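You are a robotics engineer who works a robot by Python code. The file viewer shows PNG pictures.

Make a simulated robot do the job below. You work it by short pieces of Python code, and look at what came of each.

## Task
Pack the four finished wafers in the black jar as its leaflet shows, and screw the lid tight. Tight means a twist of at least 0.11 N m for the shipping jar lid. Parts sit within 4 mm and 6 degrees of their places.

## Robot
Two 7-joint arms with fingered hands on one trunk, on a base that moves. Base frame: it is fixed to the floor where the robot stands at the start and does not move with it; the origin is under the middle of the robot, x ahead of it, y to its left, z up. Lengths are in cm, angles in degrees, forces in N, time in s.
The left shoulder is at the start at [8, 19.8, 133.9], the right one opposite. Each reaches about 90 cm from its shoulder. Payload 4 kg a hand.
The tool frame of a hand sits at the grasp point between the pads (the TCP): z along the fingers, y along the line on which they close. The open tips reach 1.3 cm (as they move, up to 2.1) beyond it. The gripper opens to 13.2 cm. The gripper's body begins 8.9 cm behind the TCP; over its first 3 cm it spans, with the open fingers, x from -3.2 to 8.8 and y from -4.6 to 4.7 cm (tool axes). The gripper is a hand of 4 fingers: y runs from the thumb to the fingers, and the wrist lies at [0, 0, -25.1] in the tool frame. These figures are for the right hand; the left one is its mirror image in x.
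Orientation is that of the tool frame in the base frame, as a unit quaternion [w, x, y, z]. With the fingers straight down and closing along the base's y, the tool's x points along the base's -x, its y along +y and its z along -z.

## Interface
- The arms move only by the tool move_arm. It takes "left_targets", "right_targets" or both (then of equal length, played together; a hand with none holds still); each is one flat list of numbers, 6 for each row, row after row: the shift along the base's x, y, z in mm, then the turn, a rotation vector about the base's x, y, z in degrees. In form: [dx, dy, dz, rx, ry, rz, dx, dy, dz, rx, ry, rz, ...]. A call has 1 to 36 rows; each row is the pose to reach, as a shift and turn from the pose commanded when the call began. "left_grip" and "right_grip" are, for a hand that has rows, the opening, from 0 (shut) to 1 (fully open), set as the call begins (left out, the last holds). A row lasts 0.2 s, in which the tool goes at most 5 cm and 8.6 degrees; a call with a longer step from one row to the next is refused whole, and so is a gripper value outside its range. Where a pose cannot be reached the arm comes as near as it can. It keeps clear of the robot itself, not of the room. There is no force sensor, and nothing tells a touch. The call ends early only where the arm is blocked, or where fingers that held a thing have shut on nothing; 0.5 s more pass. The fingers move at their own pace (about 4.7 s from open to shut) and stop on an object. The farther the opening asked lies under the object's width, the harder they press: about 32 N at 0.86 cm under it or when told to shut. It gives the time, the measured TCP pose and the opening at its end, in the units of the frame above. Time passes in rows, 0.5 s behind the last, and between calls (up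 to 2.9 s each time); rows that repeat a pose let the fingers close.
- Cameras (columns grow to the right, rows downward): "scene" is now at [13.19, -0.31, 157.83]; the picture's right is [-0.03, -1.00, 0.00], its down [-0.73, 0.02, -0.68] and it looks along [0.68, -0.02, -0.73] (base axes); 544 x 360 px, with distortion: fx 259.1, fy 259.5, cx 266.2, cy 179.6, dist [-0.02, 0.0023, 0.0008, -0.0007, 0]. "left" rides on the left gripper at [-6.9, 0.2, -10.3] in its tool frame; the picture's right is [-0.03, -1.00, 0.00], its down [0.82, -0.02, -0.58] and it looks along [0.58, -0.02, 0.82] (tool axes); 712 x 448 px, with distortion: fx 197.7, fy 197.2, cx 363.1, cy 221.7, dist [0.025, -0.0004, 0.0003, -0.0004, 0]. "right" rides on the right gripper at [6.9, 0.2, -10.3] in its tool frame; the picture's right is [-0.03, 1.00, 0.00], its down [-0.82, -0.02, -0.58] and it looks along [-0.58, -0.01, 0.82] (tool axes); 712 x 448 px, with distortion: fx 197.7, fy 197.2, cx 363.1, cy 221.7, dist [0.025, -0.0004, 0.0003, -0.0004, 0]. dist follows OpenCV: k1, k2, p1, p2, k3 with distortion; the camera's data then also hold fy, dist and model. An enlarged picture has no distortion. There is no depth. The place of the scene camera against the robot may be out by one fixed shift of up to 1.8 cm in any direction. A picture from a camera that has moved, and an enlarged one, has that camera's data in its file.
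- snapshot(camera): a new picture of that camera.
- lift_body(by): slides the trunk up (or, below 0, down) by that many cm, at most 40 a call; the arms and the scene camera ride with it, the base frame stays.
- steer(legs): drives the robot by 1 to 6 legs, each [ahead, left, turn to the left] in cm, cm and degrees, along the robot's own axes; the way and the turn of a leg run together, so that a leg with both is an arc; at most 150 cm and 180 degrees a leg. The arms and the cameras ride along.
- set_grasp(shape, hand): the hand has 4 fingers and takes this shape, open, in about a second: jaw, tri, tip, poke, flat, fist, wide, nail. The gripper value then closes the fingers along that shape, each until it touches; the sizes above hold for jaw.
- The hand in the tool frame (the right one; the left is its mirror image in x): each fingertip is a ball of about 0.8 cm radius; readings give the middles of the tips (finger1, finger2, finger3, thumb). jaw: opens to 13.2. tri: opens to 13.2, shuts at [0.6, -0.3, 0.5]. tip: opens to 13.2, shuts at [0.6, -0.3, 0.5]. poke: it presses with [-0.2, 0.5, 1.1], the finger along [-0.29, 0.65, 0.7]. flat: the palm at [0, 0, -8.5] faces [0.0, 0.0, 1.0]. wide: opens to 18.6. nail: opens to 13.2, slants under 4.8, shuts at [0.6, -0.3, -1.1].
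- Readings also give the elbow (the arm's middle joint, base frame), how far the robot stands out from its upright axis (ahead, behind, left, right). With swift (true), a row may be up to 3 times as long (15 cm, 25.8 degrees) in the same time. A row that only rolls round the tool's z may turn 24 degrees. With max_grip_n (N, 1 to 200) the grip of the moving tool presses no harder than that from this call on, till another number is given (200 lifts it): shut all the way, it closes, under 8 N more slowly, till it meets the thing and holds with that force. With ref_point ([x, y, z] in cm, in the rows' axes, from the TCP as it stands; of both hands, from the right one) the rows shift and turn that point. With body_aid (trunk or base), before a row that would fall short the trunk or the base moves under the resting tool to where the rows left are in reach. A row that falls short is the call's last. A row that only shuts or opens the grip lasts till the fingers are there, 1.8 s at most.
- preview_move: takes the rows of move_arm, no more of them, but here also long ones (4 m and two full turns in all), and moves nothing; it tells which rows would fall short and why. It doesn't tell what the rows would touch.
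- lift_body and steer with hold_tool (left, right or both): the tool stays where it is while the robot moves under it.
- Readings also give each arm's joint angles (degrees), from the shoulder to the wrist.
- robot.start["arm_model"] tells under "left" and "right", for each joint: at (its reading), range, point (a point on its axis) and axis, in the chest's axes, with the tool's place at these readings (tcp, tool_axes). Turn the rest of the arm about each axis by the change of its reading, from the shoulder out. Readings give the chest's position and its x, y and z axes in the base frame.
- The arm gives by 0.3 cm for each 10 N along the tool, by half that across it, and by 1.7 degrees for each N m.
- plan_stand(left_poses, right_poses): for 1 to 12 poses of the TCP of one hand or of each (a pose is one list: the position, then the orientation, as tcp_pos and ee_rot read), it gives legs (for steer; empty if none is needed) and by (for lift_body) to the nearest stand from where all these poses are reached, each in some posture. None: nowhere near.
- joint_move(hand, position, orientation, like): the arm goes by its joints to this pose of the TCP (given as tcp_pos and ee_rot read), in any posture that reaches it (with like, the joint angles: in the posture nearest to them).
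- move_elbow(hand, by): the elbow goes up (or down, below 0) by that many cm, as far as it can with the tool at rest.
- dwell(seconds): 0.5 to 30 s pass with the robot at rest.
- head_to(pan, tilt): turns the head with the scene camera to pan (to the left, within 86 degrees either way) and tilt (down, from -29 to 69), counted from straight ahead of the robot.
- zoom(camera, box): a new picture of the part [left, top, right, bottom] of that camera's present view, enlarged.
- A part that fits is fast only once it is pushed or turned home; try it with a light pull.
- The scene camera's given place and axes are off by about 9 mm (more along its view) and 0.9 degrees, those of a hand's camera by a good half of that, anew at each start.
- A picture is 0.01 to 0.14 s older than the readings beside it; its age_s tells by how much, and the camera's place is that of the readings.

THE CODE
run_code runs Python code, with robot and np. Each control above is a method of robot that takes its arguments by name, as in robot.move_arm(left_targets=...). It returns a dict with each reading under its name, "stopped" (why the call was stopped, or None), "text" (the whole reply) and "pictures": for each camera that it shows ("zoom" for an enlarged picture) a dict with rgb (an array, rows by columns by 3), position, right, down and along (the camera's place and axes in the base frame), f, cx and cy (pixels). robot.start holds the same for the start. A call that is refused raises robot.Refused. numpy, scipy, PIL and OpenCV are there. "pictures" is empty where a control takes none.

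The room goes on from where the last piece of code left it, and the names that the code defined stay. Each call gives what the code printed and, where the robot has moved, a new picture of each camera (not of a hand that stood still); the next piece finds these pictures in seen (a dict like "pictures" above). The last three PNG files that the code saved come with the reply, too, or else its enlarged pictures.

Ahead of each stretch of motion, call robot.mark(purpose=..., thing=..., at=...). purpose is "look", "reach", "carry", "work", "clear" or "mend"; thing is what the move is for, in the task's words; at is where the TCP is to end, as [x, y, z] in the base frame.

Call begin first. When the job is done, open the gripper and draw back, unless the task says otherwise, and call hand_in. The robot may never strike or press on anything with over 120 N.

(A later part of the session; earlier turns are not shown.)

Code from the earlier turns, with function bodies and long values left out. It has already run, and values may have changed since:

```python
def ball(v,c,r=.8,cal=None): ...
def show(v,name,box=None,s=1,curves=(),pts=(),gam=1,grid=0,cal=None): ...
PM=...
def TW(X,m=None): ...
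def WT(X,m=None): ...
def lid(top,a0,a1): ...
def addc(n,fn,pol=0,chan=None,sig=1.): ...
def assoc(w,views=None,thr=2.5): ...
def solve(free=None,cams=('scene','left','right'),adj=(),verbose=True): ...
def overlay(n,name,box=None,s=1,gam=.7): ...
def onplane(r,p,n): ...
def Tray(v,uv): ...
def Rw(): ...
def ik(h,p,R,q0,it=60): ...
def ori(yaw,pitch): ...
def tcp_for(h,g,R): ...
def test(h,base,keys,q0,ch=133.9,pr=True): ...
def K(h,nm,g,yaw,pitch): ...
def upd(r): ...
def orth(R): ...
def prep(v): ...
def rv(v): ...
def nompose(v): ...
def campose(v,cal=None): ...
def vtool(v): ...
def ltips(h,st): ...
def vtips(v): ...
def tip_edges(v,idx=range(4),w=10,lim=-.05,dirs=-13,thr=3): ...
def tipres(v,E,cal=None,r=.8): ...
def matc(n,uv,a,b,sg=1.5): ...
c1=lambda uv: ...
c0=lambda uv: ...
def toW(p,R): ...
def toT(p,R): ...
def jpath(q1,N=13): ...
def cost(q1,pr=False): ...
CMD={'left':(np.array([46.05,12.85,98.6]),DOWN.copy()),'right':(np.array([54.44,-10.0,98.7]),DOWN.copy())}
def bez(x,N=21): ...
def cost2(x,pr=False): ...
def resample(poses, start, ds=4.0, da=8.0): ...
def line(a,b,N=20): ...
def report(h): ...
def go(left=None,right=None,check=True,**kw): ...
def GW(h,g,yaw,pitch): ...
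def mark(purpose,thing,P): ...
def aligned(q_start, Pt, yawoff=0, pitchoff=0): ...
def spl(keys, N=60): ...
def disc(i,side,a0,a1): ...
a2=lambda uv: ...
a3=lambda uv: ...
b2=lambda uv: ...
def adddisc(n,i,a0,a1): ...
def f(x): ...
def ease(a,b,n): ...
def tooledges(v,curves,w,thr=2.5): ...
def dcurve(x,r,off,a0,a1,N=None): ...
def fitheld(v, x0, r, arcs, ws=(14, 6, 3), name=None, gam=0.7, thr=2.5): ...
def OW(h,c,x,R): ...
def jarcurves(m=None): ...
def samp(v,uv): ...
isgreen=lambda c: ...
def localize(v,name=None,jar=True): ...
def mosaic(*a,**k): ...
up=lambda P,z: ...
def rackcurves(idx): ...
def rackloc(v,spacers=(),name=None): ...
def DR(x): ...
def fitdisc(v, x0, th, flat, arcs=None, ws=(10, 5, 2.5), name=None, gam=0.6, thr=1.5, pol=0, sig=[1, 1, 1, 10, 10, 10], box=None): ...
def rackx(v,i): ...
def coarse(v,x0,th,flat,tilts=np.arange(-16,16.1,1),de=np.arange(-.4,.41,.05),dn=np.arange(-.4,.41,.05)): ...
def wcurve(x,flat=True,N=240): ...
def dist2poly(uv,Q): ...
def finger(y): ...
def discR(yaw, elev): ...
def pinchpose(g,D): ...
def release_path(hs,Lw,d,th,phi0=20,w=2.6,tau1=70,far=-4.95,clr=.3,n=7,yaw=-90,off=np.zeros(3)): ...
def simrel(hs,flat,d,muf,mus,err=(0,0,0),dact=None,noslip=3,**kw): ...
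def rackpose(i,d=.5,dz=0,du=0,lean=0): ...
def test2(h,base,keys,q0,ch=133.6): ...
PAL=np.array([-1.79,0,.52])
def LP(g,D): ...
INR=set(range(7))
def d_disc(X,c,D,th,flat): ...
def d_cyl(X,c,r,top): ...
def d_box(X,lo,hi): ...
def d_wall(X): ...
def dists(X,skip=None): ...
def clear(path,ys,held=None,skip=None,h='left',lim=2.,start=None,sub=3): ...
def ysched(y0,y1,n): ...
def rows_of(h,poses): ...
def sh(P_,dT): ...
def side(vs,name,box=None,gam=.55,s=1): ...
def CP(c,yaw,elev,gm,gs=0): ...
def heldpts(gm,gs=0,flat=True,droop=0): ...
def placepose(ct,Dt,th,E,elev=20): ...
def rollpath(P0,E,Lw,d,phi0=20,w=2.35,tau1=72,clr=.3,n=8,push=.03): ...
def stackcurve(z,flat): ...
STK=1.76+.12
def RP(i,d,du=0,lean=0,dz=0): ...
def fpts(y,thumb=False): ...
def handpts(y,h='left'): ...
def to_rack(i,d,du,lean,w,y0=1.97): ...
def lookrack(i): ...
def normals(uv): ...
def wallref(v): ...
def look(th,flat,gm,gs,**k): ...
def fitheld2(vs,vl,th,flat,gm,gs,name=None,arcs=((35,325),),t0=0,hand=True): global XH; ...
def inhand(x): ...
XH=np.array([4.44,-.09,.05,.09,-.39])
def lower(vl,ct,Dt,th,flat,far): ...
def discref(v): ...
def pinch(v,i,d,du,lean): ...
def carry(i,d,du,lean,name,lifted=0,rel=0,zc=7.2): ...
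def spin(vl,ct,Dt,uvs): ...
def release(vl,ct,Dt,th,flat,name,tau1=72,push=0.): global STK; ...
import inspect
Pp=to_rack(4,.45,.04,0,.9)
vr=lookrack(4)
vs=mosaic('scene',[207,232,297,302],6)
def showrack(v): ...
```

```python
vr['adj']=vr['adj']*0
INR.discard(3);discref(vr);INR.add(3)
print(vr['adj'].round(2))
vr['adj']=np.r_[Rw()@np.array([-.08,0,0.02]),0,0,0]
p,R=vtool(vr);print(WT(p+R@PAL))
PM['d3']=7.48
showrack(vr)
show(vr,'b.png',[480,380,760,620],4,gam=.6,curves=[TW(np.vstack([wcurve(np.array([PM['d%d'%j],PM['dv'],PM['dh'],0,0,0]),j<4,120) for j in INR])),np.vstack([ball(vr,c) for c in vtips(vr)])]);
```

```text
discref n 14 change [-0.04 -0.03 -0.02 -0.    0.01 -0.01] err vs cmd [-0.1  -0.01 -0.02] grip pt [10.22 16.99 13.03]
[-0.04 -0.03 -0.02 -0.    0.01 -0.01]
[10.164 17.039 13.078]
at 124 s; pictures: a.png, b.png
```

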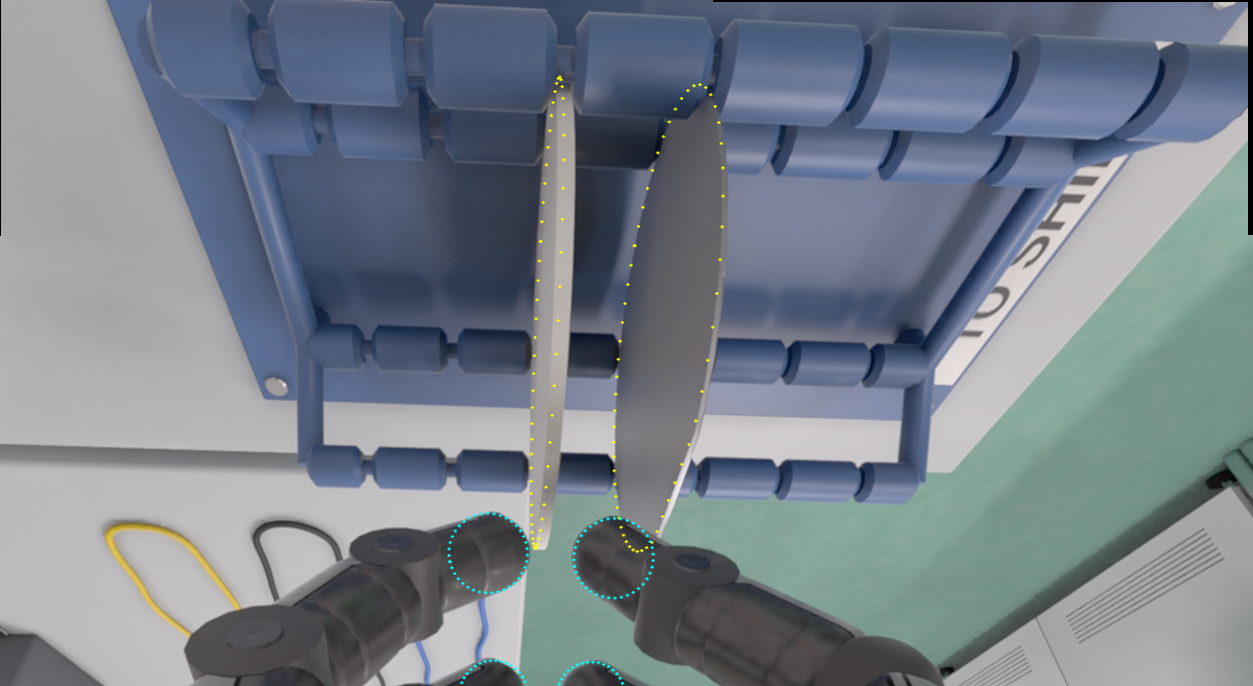

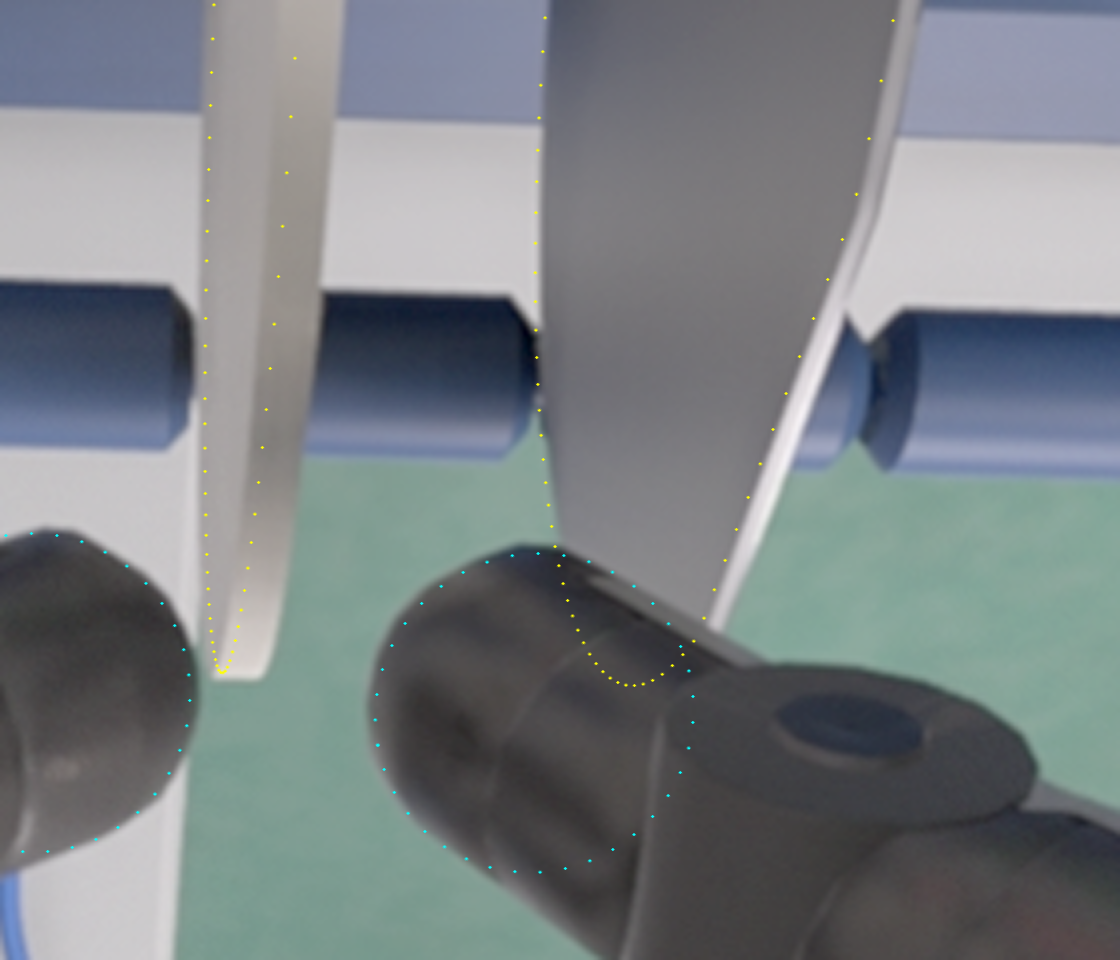

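```python
vr['adj']=np.r_[Rw()@np.array([0.0,-.02,0.0]),0,0,0]
def lookrack(i):
    v=mosaic('left',[190,0,610,230],3);v['adj']=np.zeros(6);discref(v);showrack(v);return v
vr=pinch(vr,4,.47,.04,0)
```

```text
left t 124.9 tcpT [10.32 18.38 12.38] err [0.01 0.   0.08] [-0.09  0.1   0.19] w 0.89 q [-14.2, 13.2, 61.9, 30.0, 17.8, -125.4, 31.4] chest [17.01, -0.07, 132.9] 
   tips [[-1.79, 1.28, 0.55], [1.83, 1.15, 0.44], [1.81, -1.17, 0.48], [-1.77, -1.27, 0.47]]
["left joints allow a turn about the tool's z of: [210.0, -140.0]"]
left t 126.1 tcpT [10.41 18.37 12.31] err [ 0.1  -0.    0.01] [-0.02  0.2   0.21] w 0.01 q [-14.1, 13.2, 61.8, 30.1, 17.9, -125.4, 31.3] chest [17.01, -0.06, 132.9] 
   tips [[-1.73, 0.67, 0.36], [1.86, 0.59, 0.49], [1.78, -0.44, 0.47], [-1.77, -0.57, 0.42]]
["left joints allow a turn about the tool's z of: [210.0, -140.0]"]
discref n 23 change [ 0.    0.42 -0.3  -0.   -0.01  0.01] err vs cmd [-0.12  0.38 -0.29] grip pt [10.19 17.37 10.76]
at 126 s; pictures: scene, left, a.png
```

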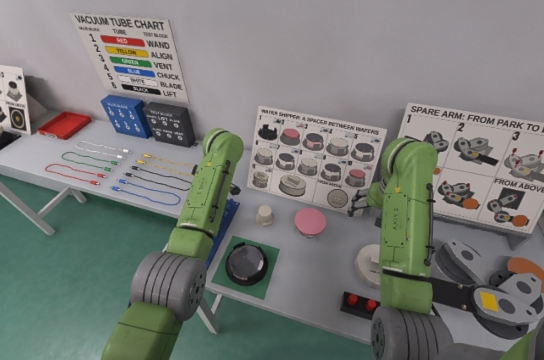

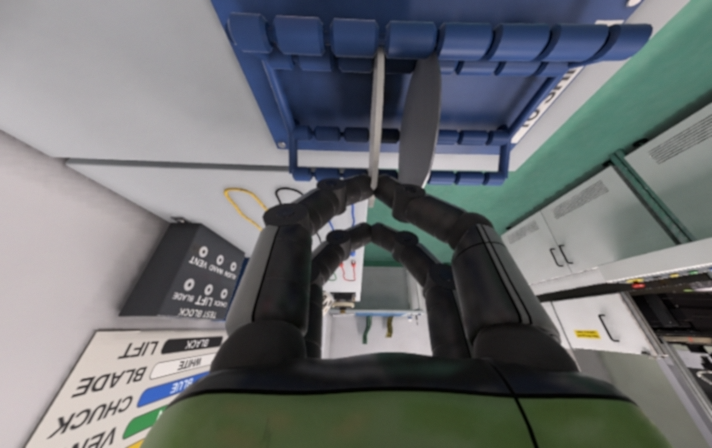

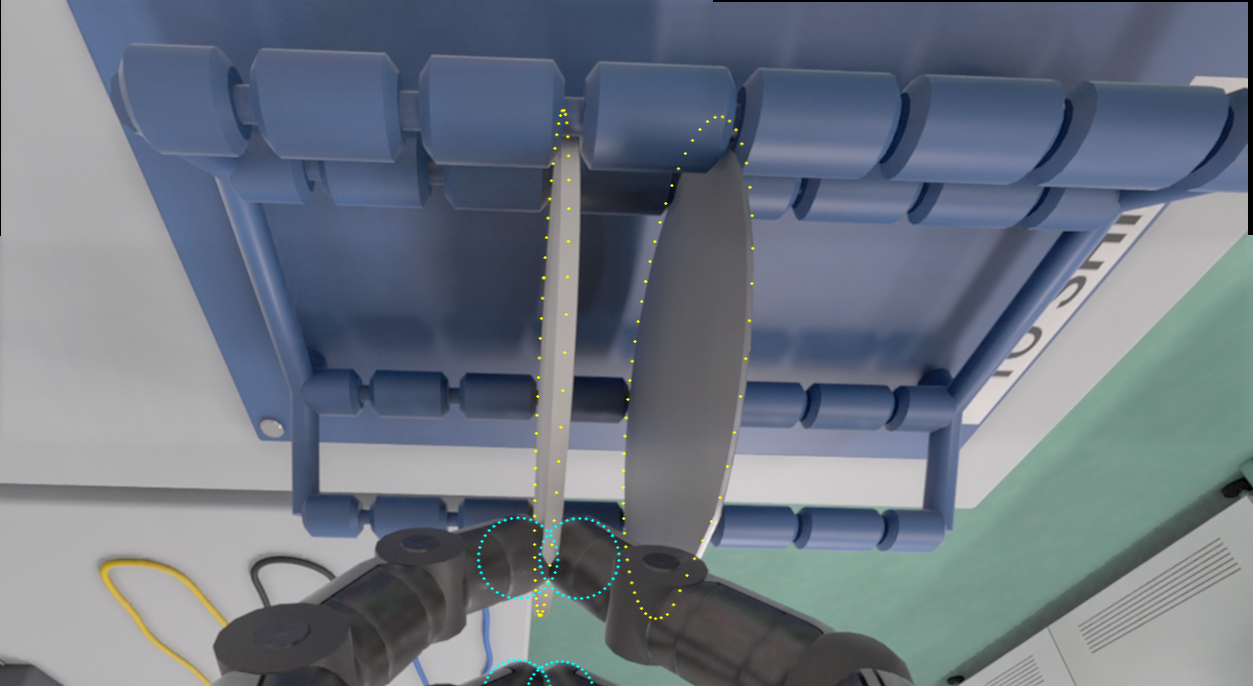

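```python
gm=carry(4,.48,.04,0,'third spacer')
vl,ct,Dt=look(.3,False,gm,0)
```

```text
clearance [((0.16, 0), ('held', 'rail')), ((1.52, 19), ('held', 'wall')), ((1.78, 0), ('hand', 'd3')), ((2.12, 5), ('held', 'd3'))]
left t 131.4 tcpT [ 1.55 -5.09  9.24] err [0.17 0.08 0.06] [ 0.11  0.01 -0.25] w 0.01 q [-62.5, -11.0, 55.5, 43.0, -25.2, -128.2, -28.4] chest [16.87, -0.19, 132.89] 
   tips [[-1.73, 0.67, 0.36], [1.86, 0.59, 0.49], [1.78, -0.44, 0.47], [-1.77, -0.57, 0.42]]
["left joints allow a turn about the tool's z of: [150.0, -200.0]"]
loc n [15, 50, 50, 24, 61] med 0.03 adj [ 0.02 -0.05  0.05  0.02  0.    0.01] jar [0.04 0.01] err vs cmd [ 0.01 -0.28 -1.01] [ 0.13 -0.01  0.  ]
loc n [3, 2, 0, 31, 36] med 0.26 adj [-0.2   0.08 -0.39 -0.03 -1.01 -0.41] jar [0.   0.01] err vs cmd [ 0.01 -0.09 -0.05] [ 0.41 -0.93 -0.62]
wallref n 174 med 0.32 adj [-0.09  0.08 -0.15 -0.02 -0.14 -0.22] err vs cmd [ 0.06 -0.02 -0.  ]
held: pinch in disc [ 4.58 -0.15  0.02] tilt [-0.196 -0.718  1.002] n 116 142 centre [0.23 0.21 7.1 ] m [-0.008 -0.936  0.352] s [ 1.    -0.009 -0.001] far edge [0.27 4.84 5.2 ]
at 131 s; pictures: scene, left, a.png
```

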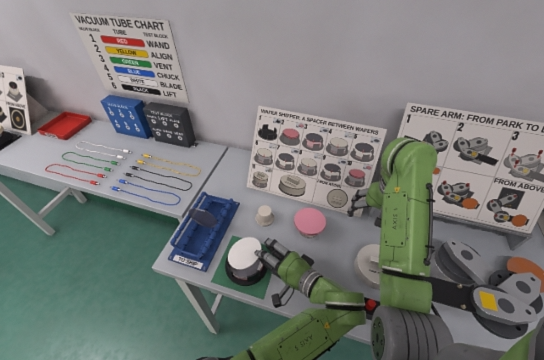

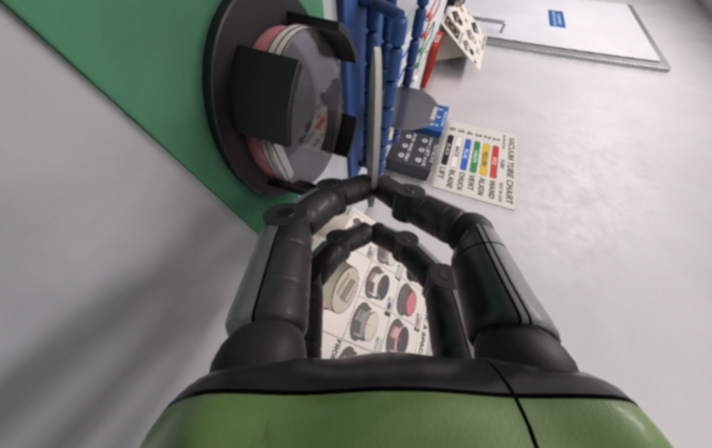

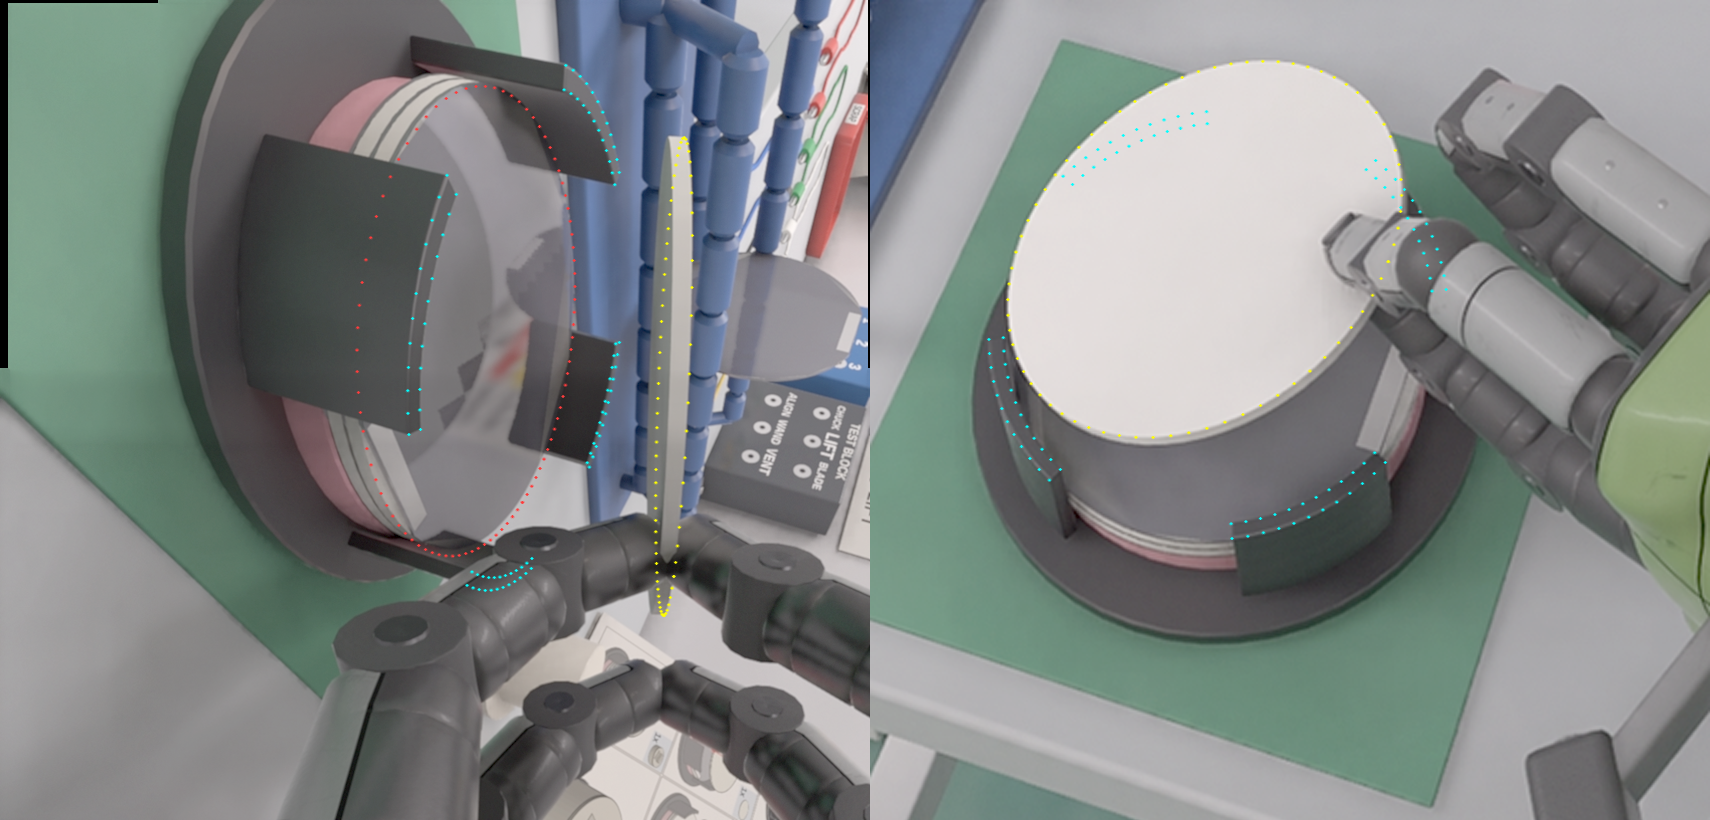

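```python
vl=lower(vl,ct,Dt,.3,False,4.8)
```

```text
clearance [((0.12, 5), ('held', 'wall')), ((0.39, 5), ('held', 'stack')), ((0.97, 5), ('hand', 'wall'))]
left t 133.1 tcpT [ 1.11 -5.16  7.06] err [-0.15 -0.03  0.02] [-0.43  0.24  0.42] w 0.01 q [-62.5, -10.1, 53.7, 41.8, -23.9, -127.1, -25.7] chest [16.87, -0.17, 132.89] 
   tips [[-1.73, 0.67, 0.36], [1.86, 0.59, 0.49], [1.78, -0.44, 0.47], [-1.77, -0.57, 0.42]]
["left joints allow a turn about the tool's z of: [150.0, -200.0]"]
loc n [35, 50, 50, 22, 71] med 0.07 adj [ 0.03 -0.09  0.04  0.04  0.01  0.01] jar [0.04 0.  ] err vs cmd [ 0.02 -0.28 -1.02] [ 0.14 -0.01  0.  ]
loc n [0, 5, 0, 25, 26] med 0.13 adj [-0.07 -0.   -0.08 -0.    0.03 -0.19] jar [0.   0.01] err vs cmd [-0.15 -0.1   0.01] [-0.46  0.24  0.19]
wallref n 111 med 0.41 adj [ 0.03  0.03 -0.02 -0.02  0.3  -0.27] err vs cmd [-0.07 -0.05  0.01]
far edge [-0.13  4.71  2.75] stack 2.7199999999999998
at 133 s; pictures: scene, left, a.png
```

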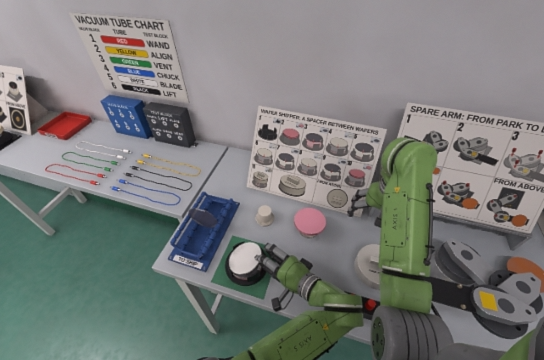

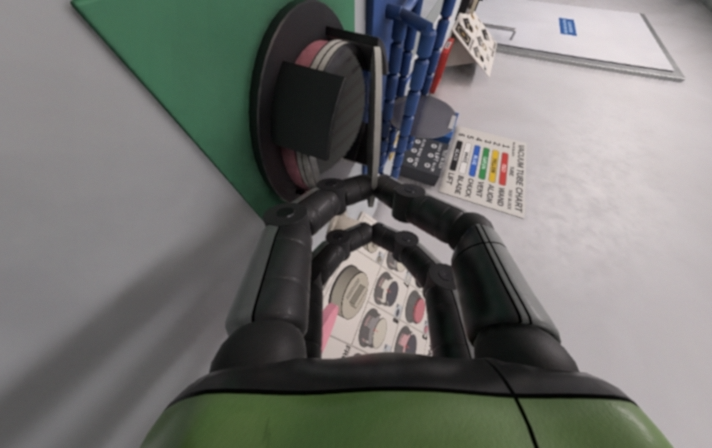

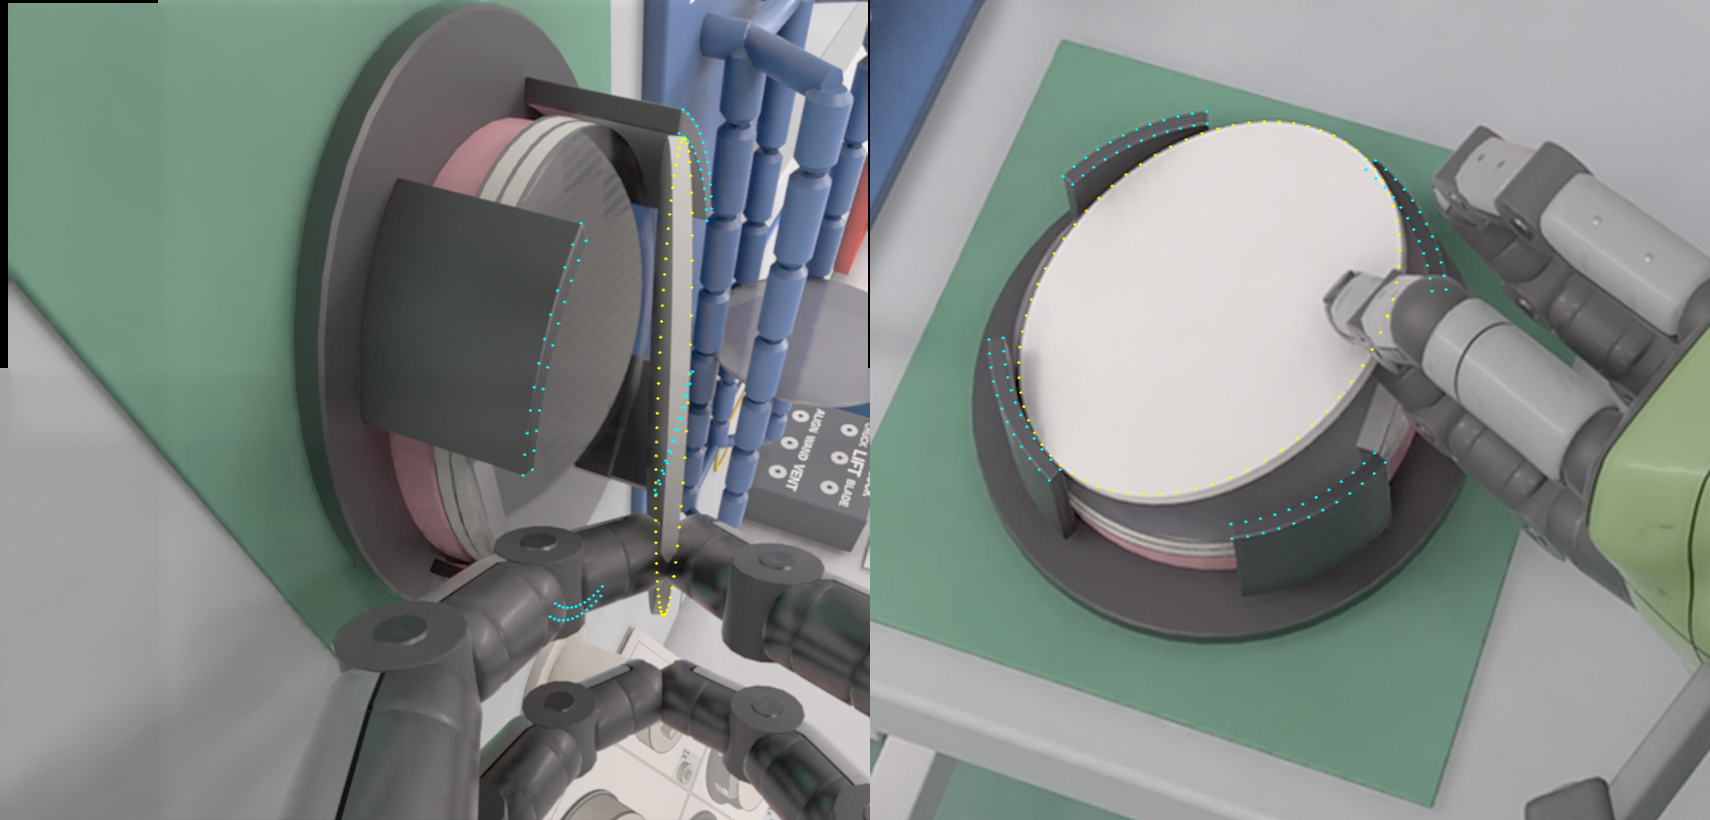

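```python
def release(vl,ct,Dt,th,flat,name,tau1=72,push=0.,far=4.88):
    global STK
    CMD['left']=vtool(vl);p,R=toT(*CMD['left']);Ef=p+R@(ct-5*Dt[:,0]-th/2*Dt[:,2]);dz=min(0.02,STK+.04-Ef[2]);du=-.8*(p+R@ct)[0];dv=max(0,far-Ef[1]);P0T=(p+[du,dv,dz],R);P0=toW(*P0T);Lw=9.73 if flat else 10.
    PRl=rollpath(P0T,[Ef[0]+du,Ef[1]+dv,STK],Lw,Lw-5-XH[0],tau1=tau1,push=push);clear([P0]+PRl,.8+2.35/2,start=P0,lim=1.2)
    mark('clear',name,PRl[-1])
    go(left=[P0]*5+PRl,left_grip=2.35/13.2);STK+=th
    v=mosaic('left',[290,0,580,240],3);localize(v,jar=False);v['adj']*=.5;wallref(v)
    show(v,'b.png',s=1.3,gam=.55,curves=[stackcurve(STK,flat)]+jarcurves()[:1])
release(vl,ct,Dt,.3,False,'third spacer',70,0.)
```

```text
lower tip [-0.14 -4.6   4.78] -> [-0.18 -5.43  3.82]
clearance [((0.3, 4), ('hand', 'stack')), ((0.97, 0), ('hand', 'wall'))]
left t 136.5 tcpT [ 1.18 -5.03  5.87] err [-0.05  0.    0.1 ] [0.02 0.05 0.43] w 2.31 q [-43.5, -39.5, 70.1, 74.5, 5.2, -97.1, -47.6] chest [16.77, -0.1, 132.94] 
   tips [[-1.85, 1.94, 0.47], [1.82, 2.02, 0.55], [1.89, -1.97, 0.5], [-1.84, -1.95, 0.51]]
["left joints allow a turn about the tool's z of: [120.0, -220.0]"]
loc n [9, 11, 0, 21, 28] med 0.16 adj [-0.1   0.03  0.01 -0.03 -0.03 -0.01] jar [0.   0.01] err vs cmd [-0.16 -0.05  0.05] [ 0.02 -0.03  0.46]
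wallref n 137 med 0.34 adj [-0.05  0.06 -0.02 -0.   -0.15 -0.12] err vs cmd [-0.11 -0.02  0.03]
at 137 s; pictures: scene, left, b.png
```

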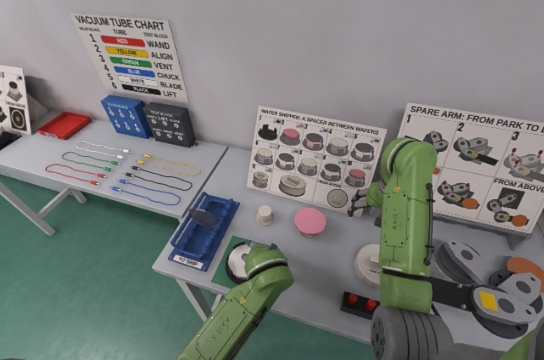

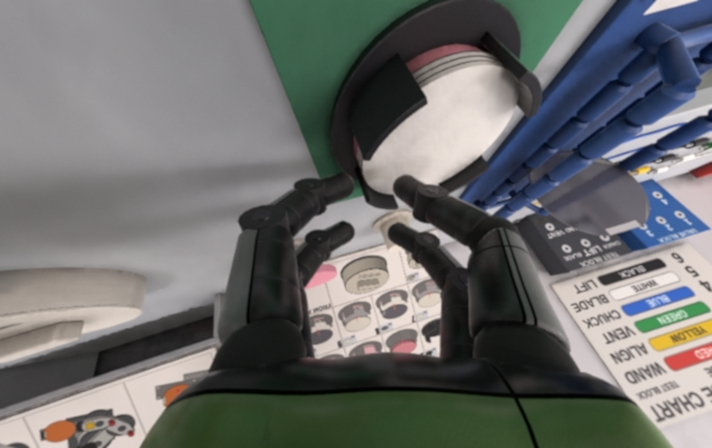

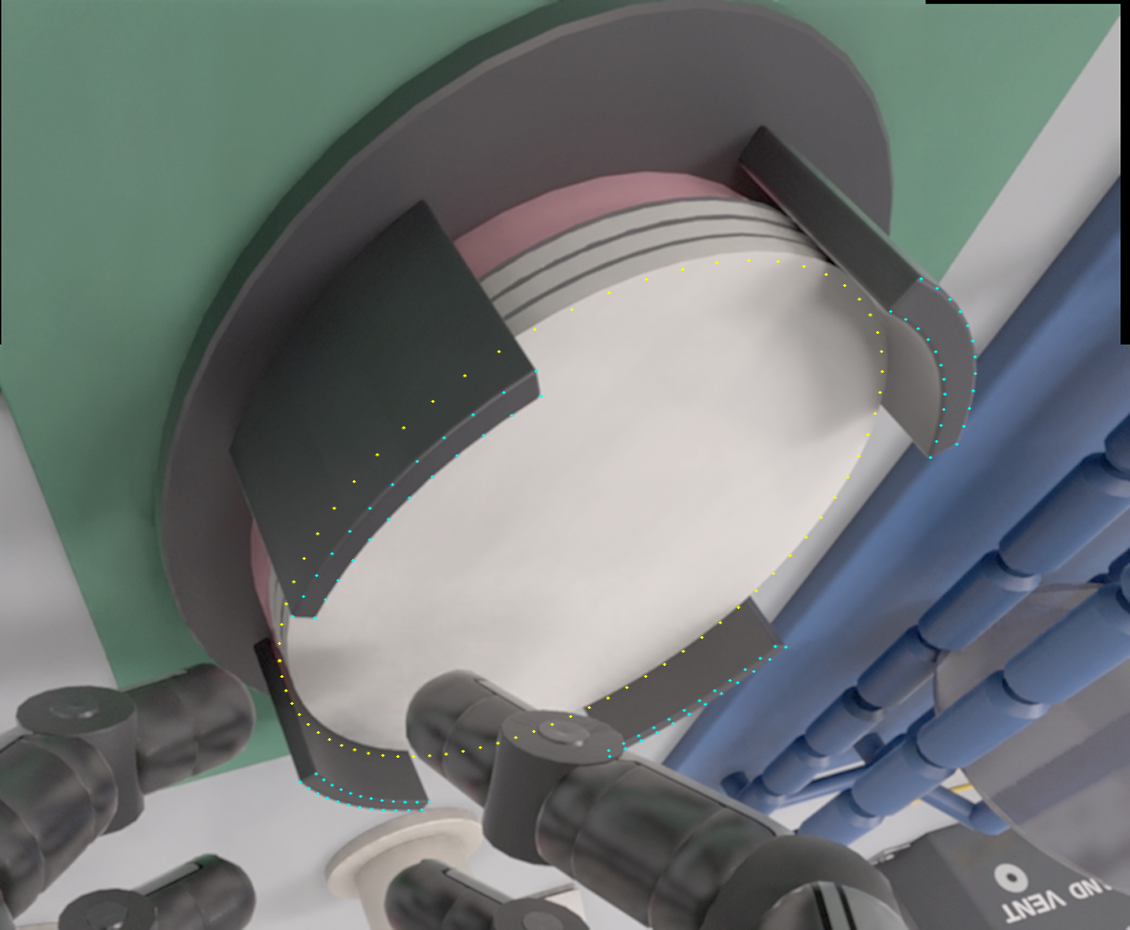

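```python
PM['d3']=7.46
Pp=to_rack(3,.52,0,0,.9)
mark('reach','fourth wafer',RP(3,.52,0,0))
go(left=Pp,left_grip=.9/13.2)
vr=mosaic('left',[190,0,610,230],3);vr['adj']=np.zeros(6);showrack(vr);p,R=vtool(vr);print('grip pt',WT(p+R@PAL).round(2))
vs=mosaic('scene',[207,232,297,302],6);localize(vs);show(vs,'b.png',s=2,gam=.55,curves=[stackcurve(STK,False)]+jarcurves()[:1]);
```

```text
clearance [((0.89, 0), ('hand', 'stack')), ((1.1, 16), ('hand', 'd3'))]
clearance [((0.39, 0), ('hand', 'd3'))]
left t 140.4 tcpT [ 7.36 18.48 14.06] err [-0.1   0.11  0.08] [-0.    0.42  0.36] w 0.88 q [-13.6, 4.1, 74.2, 28.8, 19.6, -128.7, 32.1] chest [17.04, -0.06, 132.98] 
   tips [[-1.75, 1.13, 0.51], [1.78, 1.16, 0.55], [1.86, -1.2, 0.52], [-1.78, -1.24, 0.54]]
["left joints allow a turn about the tool's z of: [210.0, -140.0]"]
grip pt [ 7.31 17.11 12.81]
loc n [50, 50, 50, 50, 90] med 0.18 adj [ 0.05 -0.12  0.08  0.07  0.03  0.  ] jar [0.03 0.  ] err vs cmd [ 0.14 -0.16 -1.  ] [ 0.1   0.06 -0.  ]
at 140 s; pictures: scene, left, a.png, b.png
```

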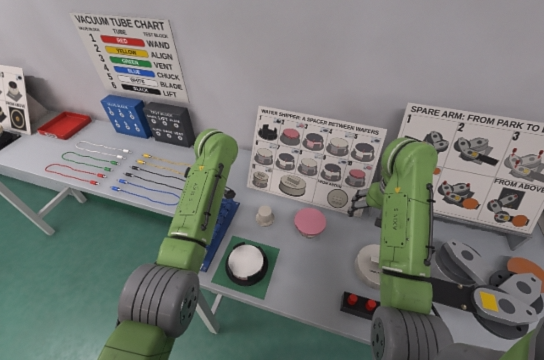

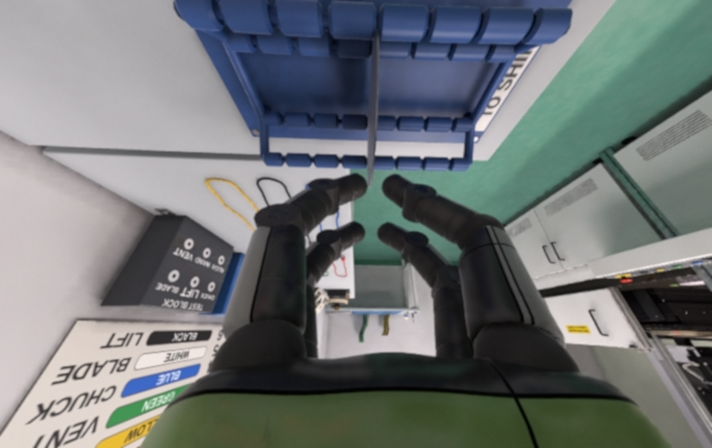

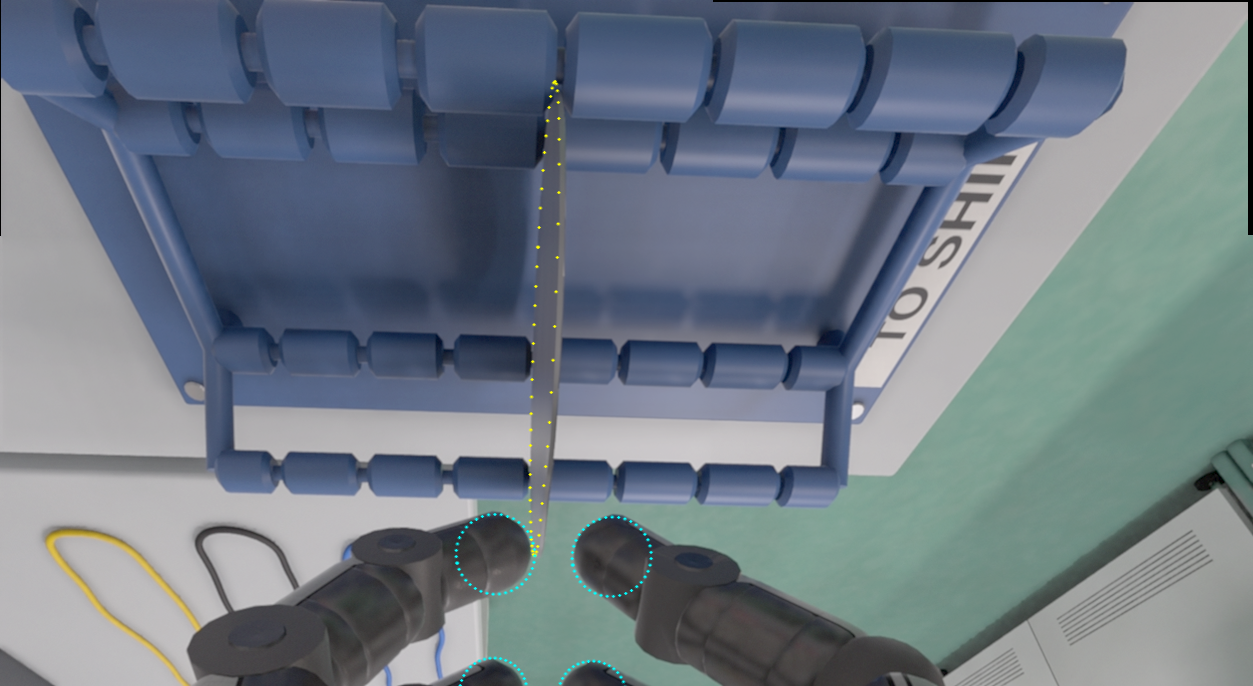

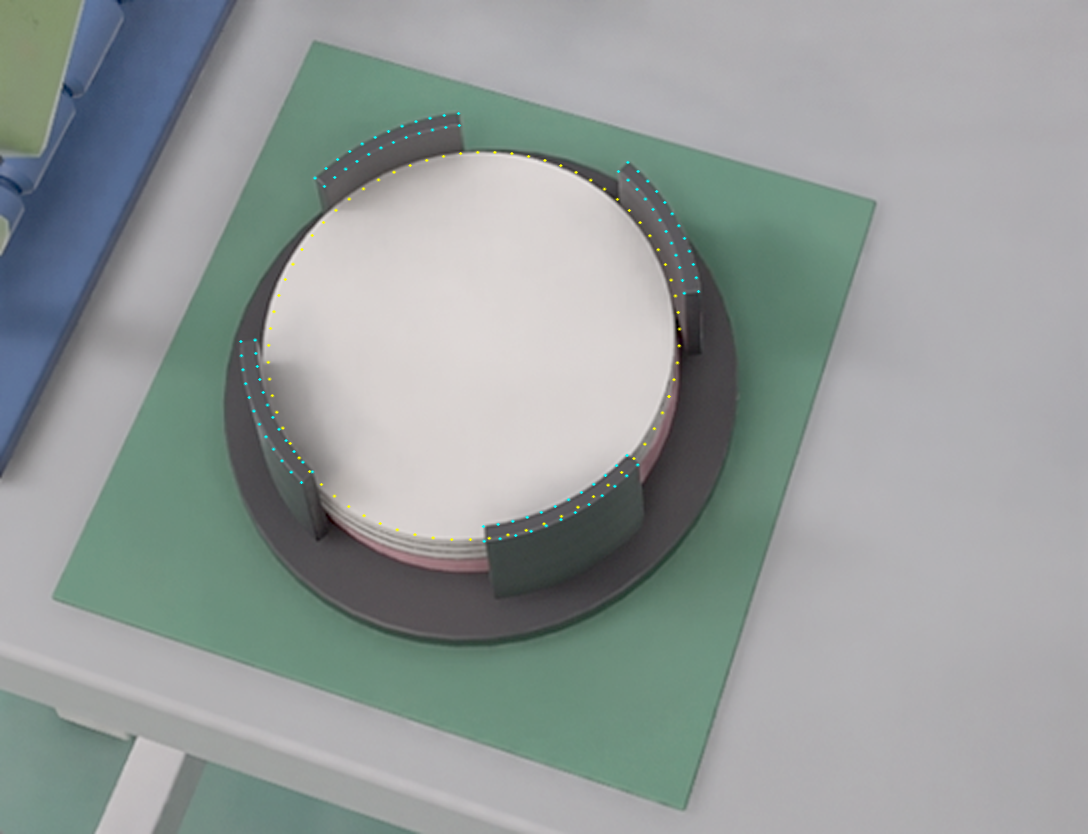

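```python
vr['adj']=np.r_[Rw()@np.array([0.07,-.05,0.0]),0,0,0]
def lookrack(i):
    v=mosaic('left',[190,0,610,230],3);v['adj']=np.zeros(6);showrack(v);p,R=vtool(v);print('grip pt',WT(p+R@PAL).round(2));return v
vr=pinch(vr,3,.52,0,0)
```

```text
left t 141.4 tcpT [ 7.6  18.38 11.93] err [ 0.14  0.01 -0.05] [-0.35 -0.19 -0.21] w 0.88 q [-13.6, 3.3, 71.8, 29.9, 17.6, -124.5, 30.2] chest [17.02, -0.08, 132.98] 
   tips [[-1.75, 1.13, 0.51], [1.78, 1.16, 0.55], [1.86, -1.2, 0.52], [-1.78, -1.24, 0.54]]
["left joints allow a turn about the tool's z of: [210.0, -140.0]"]
left t 142.6 tcpT [ 7.58 18.39 11.91] err [ 0.12  0.01 -0.07] [-0.29 -0.1  -0.19] w 0.02 q [-13.6, 3.3, 71.9, 29.9, 17.6, -124.5, 30.2] chest [17.02, -0.06, 132.98] 
   tips [[-1.83, 0.48, 0.35], [1.76, 0.49, 0.41], [1.79, -0.51, 0.4], [-1.84, -0.51, 0.47]]
["left joints allow a turn about the tool's z of: [210.0, -140.0]"]
grip pt [ 7.54 16.96 10.63]
at 143 s; pictures: scene, left, a.png
```

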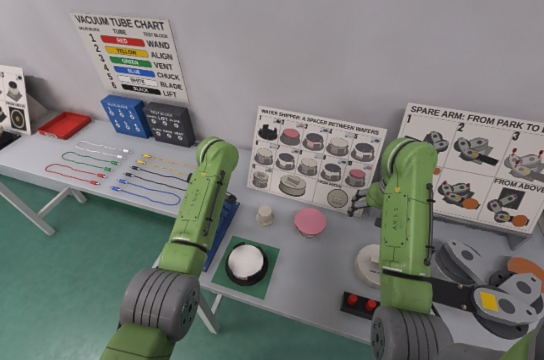

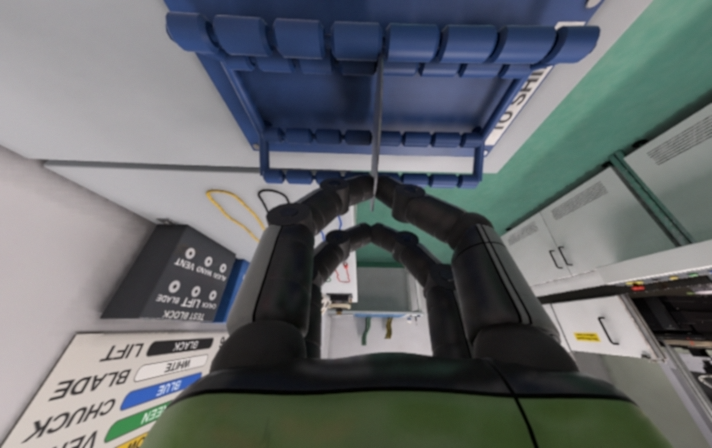

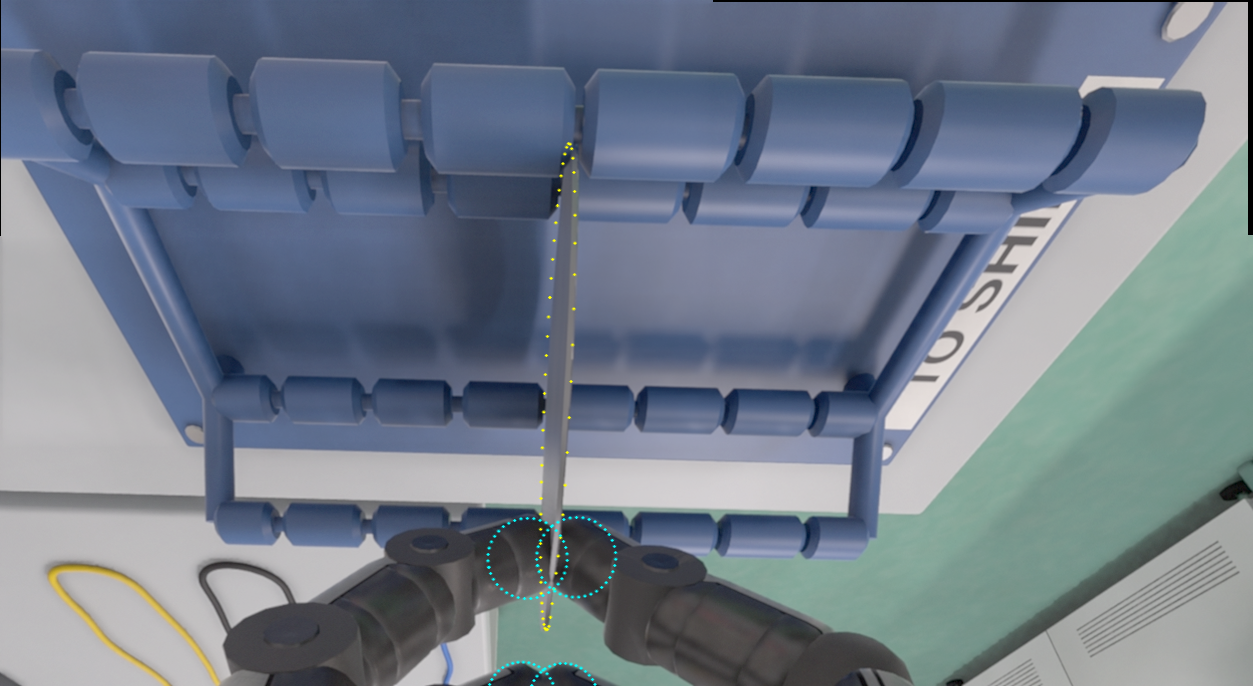

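```python
gm=carry(3,.58,0,0,'fourth wafer')
vl,ct,Dt=look(.12,True,gm,0)
```

```text
clearance [((0.19, 0), ('held', 'rail')), ((1.53, 20), ('held', 'wall')), ((2.25, 21), ('hand', 'wall'))]
left t 147.9 tcpT [ 1.58 -4.94  9.  ] err [ 0.2  -0.12 -0.05] [-0.31  0.11  0.22] w 0.02 q [-62.2, -11.9, 57.9, 41.2, -25.1, -127.8, -28.1] chest [16.87, -0.13, 132.59] 
   tips [[-1.83, 0.48, 0.35], [1.76, 0.49, 0.41], [1.79, -0.51, 0.4], [-1.84, -0.51, 0.47]]
["left joints allow a turn about the tool's z of: [150.0, -200.0]"]
loc n [15, 50, 50, 24, 60] med 0.04 adj [ 0.02 -0.06  0.05  0.02  0.    0.01] jar [0.04 0.01] err vs cmd [ 0.01 -0.28 -1.29] [ 0.13 -0.01  0.01]
loc n [2, 3, 0, 32, 42] med 0.37 adj [-0.23  0.04 -0.21  0.13 -0.75 -0.4 ] jar [0.   0.01] err vs cmd [-0.   -0.22 -0.07] [ 0.1  -0.58 -0.3 ]
wallref n 158 med 0.3 adj [-0.11  0.05 -0.04  0.03 -0.16 -0.3 ] err vs cmd [ 0.08 -0.16 -0.02]
held: pinch in disc [ 4.09 -0.04  0.01] tilt [ 0.057 -0.3    1.004] n 115 142 centre [ 0.12 -0.01  7.18] m [-0.004 -0.937  0.35 ] s [ 1.    -0.003  0.002] far edge [0.14 4.65 5.37]
at 148 s; pictures: scene, left, a.png
```

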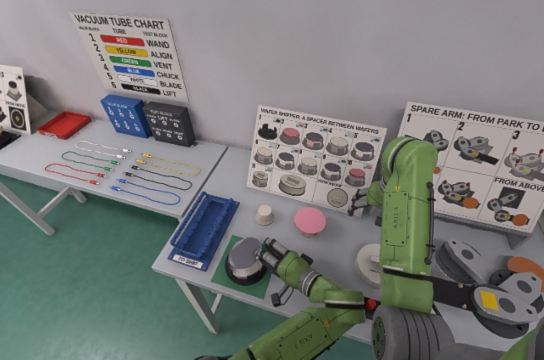

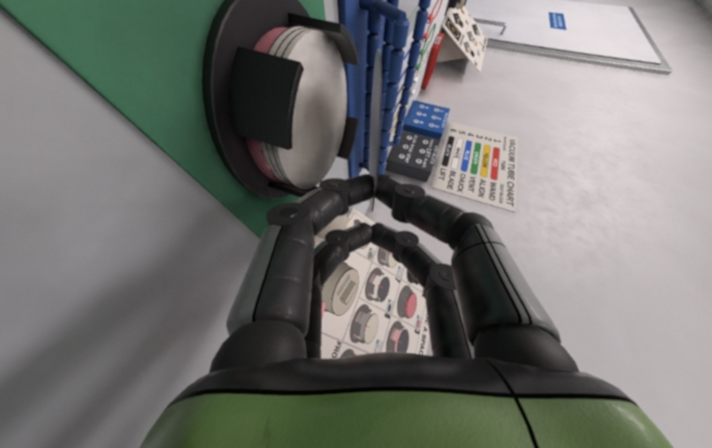

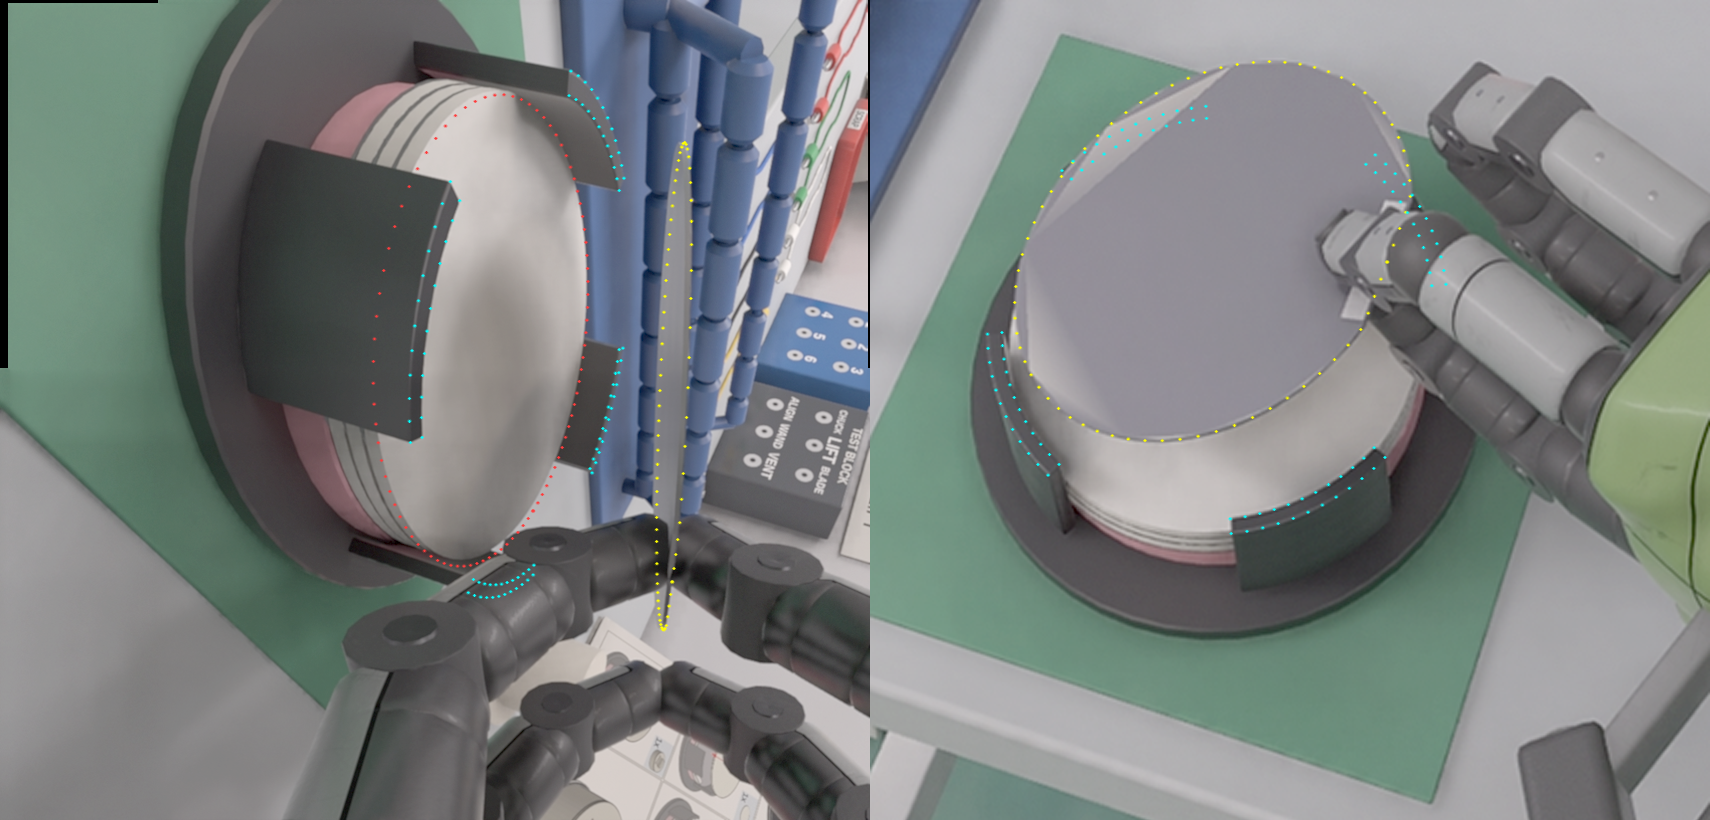

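```python
vl=lower(vl,ct,Dt,.12,True,4.85)
```

```text
clearance [((0.14, 5), ('held', 'wall')), ((0.22, 5), ('held', 'stack')), ((0.88, 5), ('hand', 'wall')), ((0.91, 5), ('hand', 'stack'))]
left t 149.3 tcpT [ 1.49 -4.73  7.03] err [ 0.13 -0.05 -0.01] [0.16 0.16 0.04] w 0.02 q [-61.7, -11.6, 56.2, 40.5, -25.1, -125.3, -27.1] chest [16.87, -0.1, 132.59] 
   tips [[-1.83, 0.48, 0.35], [1.76, 0.49, 0.41], [1.79, -0.51, 0.4], [-1.84, -0.51, 0.47]]
["left joints allow a turn about the tool's z of: [150.0, -200.0]"]
loc n [28, 50, 50, 21, 61] med 0.06 adj [ 0.02 -0.07  0.04  0.03 -0.    0.01] jar [0.04 0.  ] err vs cmd [ 0.   -0.26 -1.29] [ 0.13 -0.02 -0.  ]
loc n [0, 4, 0, 26, 30] med 0.07 adj [ 0.01  0.07 -0.2   0.41  0.01 -0.1 ] jar [0.   0.01] err vs cmd [ 0.08  0.01 -0.18] [ 0.49  0.29 -0.  ]
wallref n 102 med 0.26 adj [ 0.01  0.14 -0.05 -0.03 -0.04 -0.24] err vs cmd [ 0.07  0.03 -0.03]
far edge [0.09 4.89 3.11] stack 3.0199999999999996
at 149 s; pictures: scene, left, a.png
```

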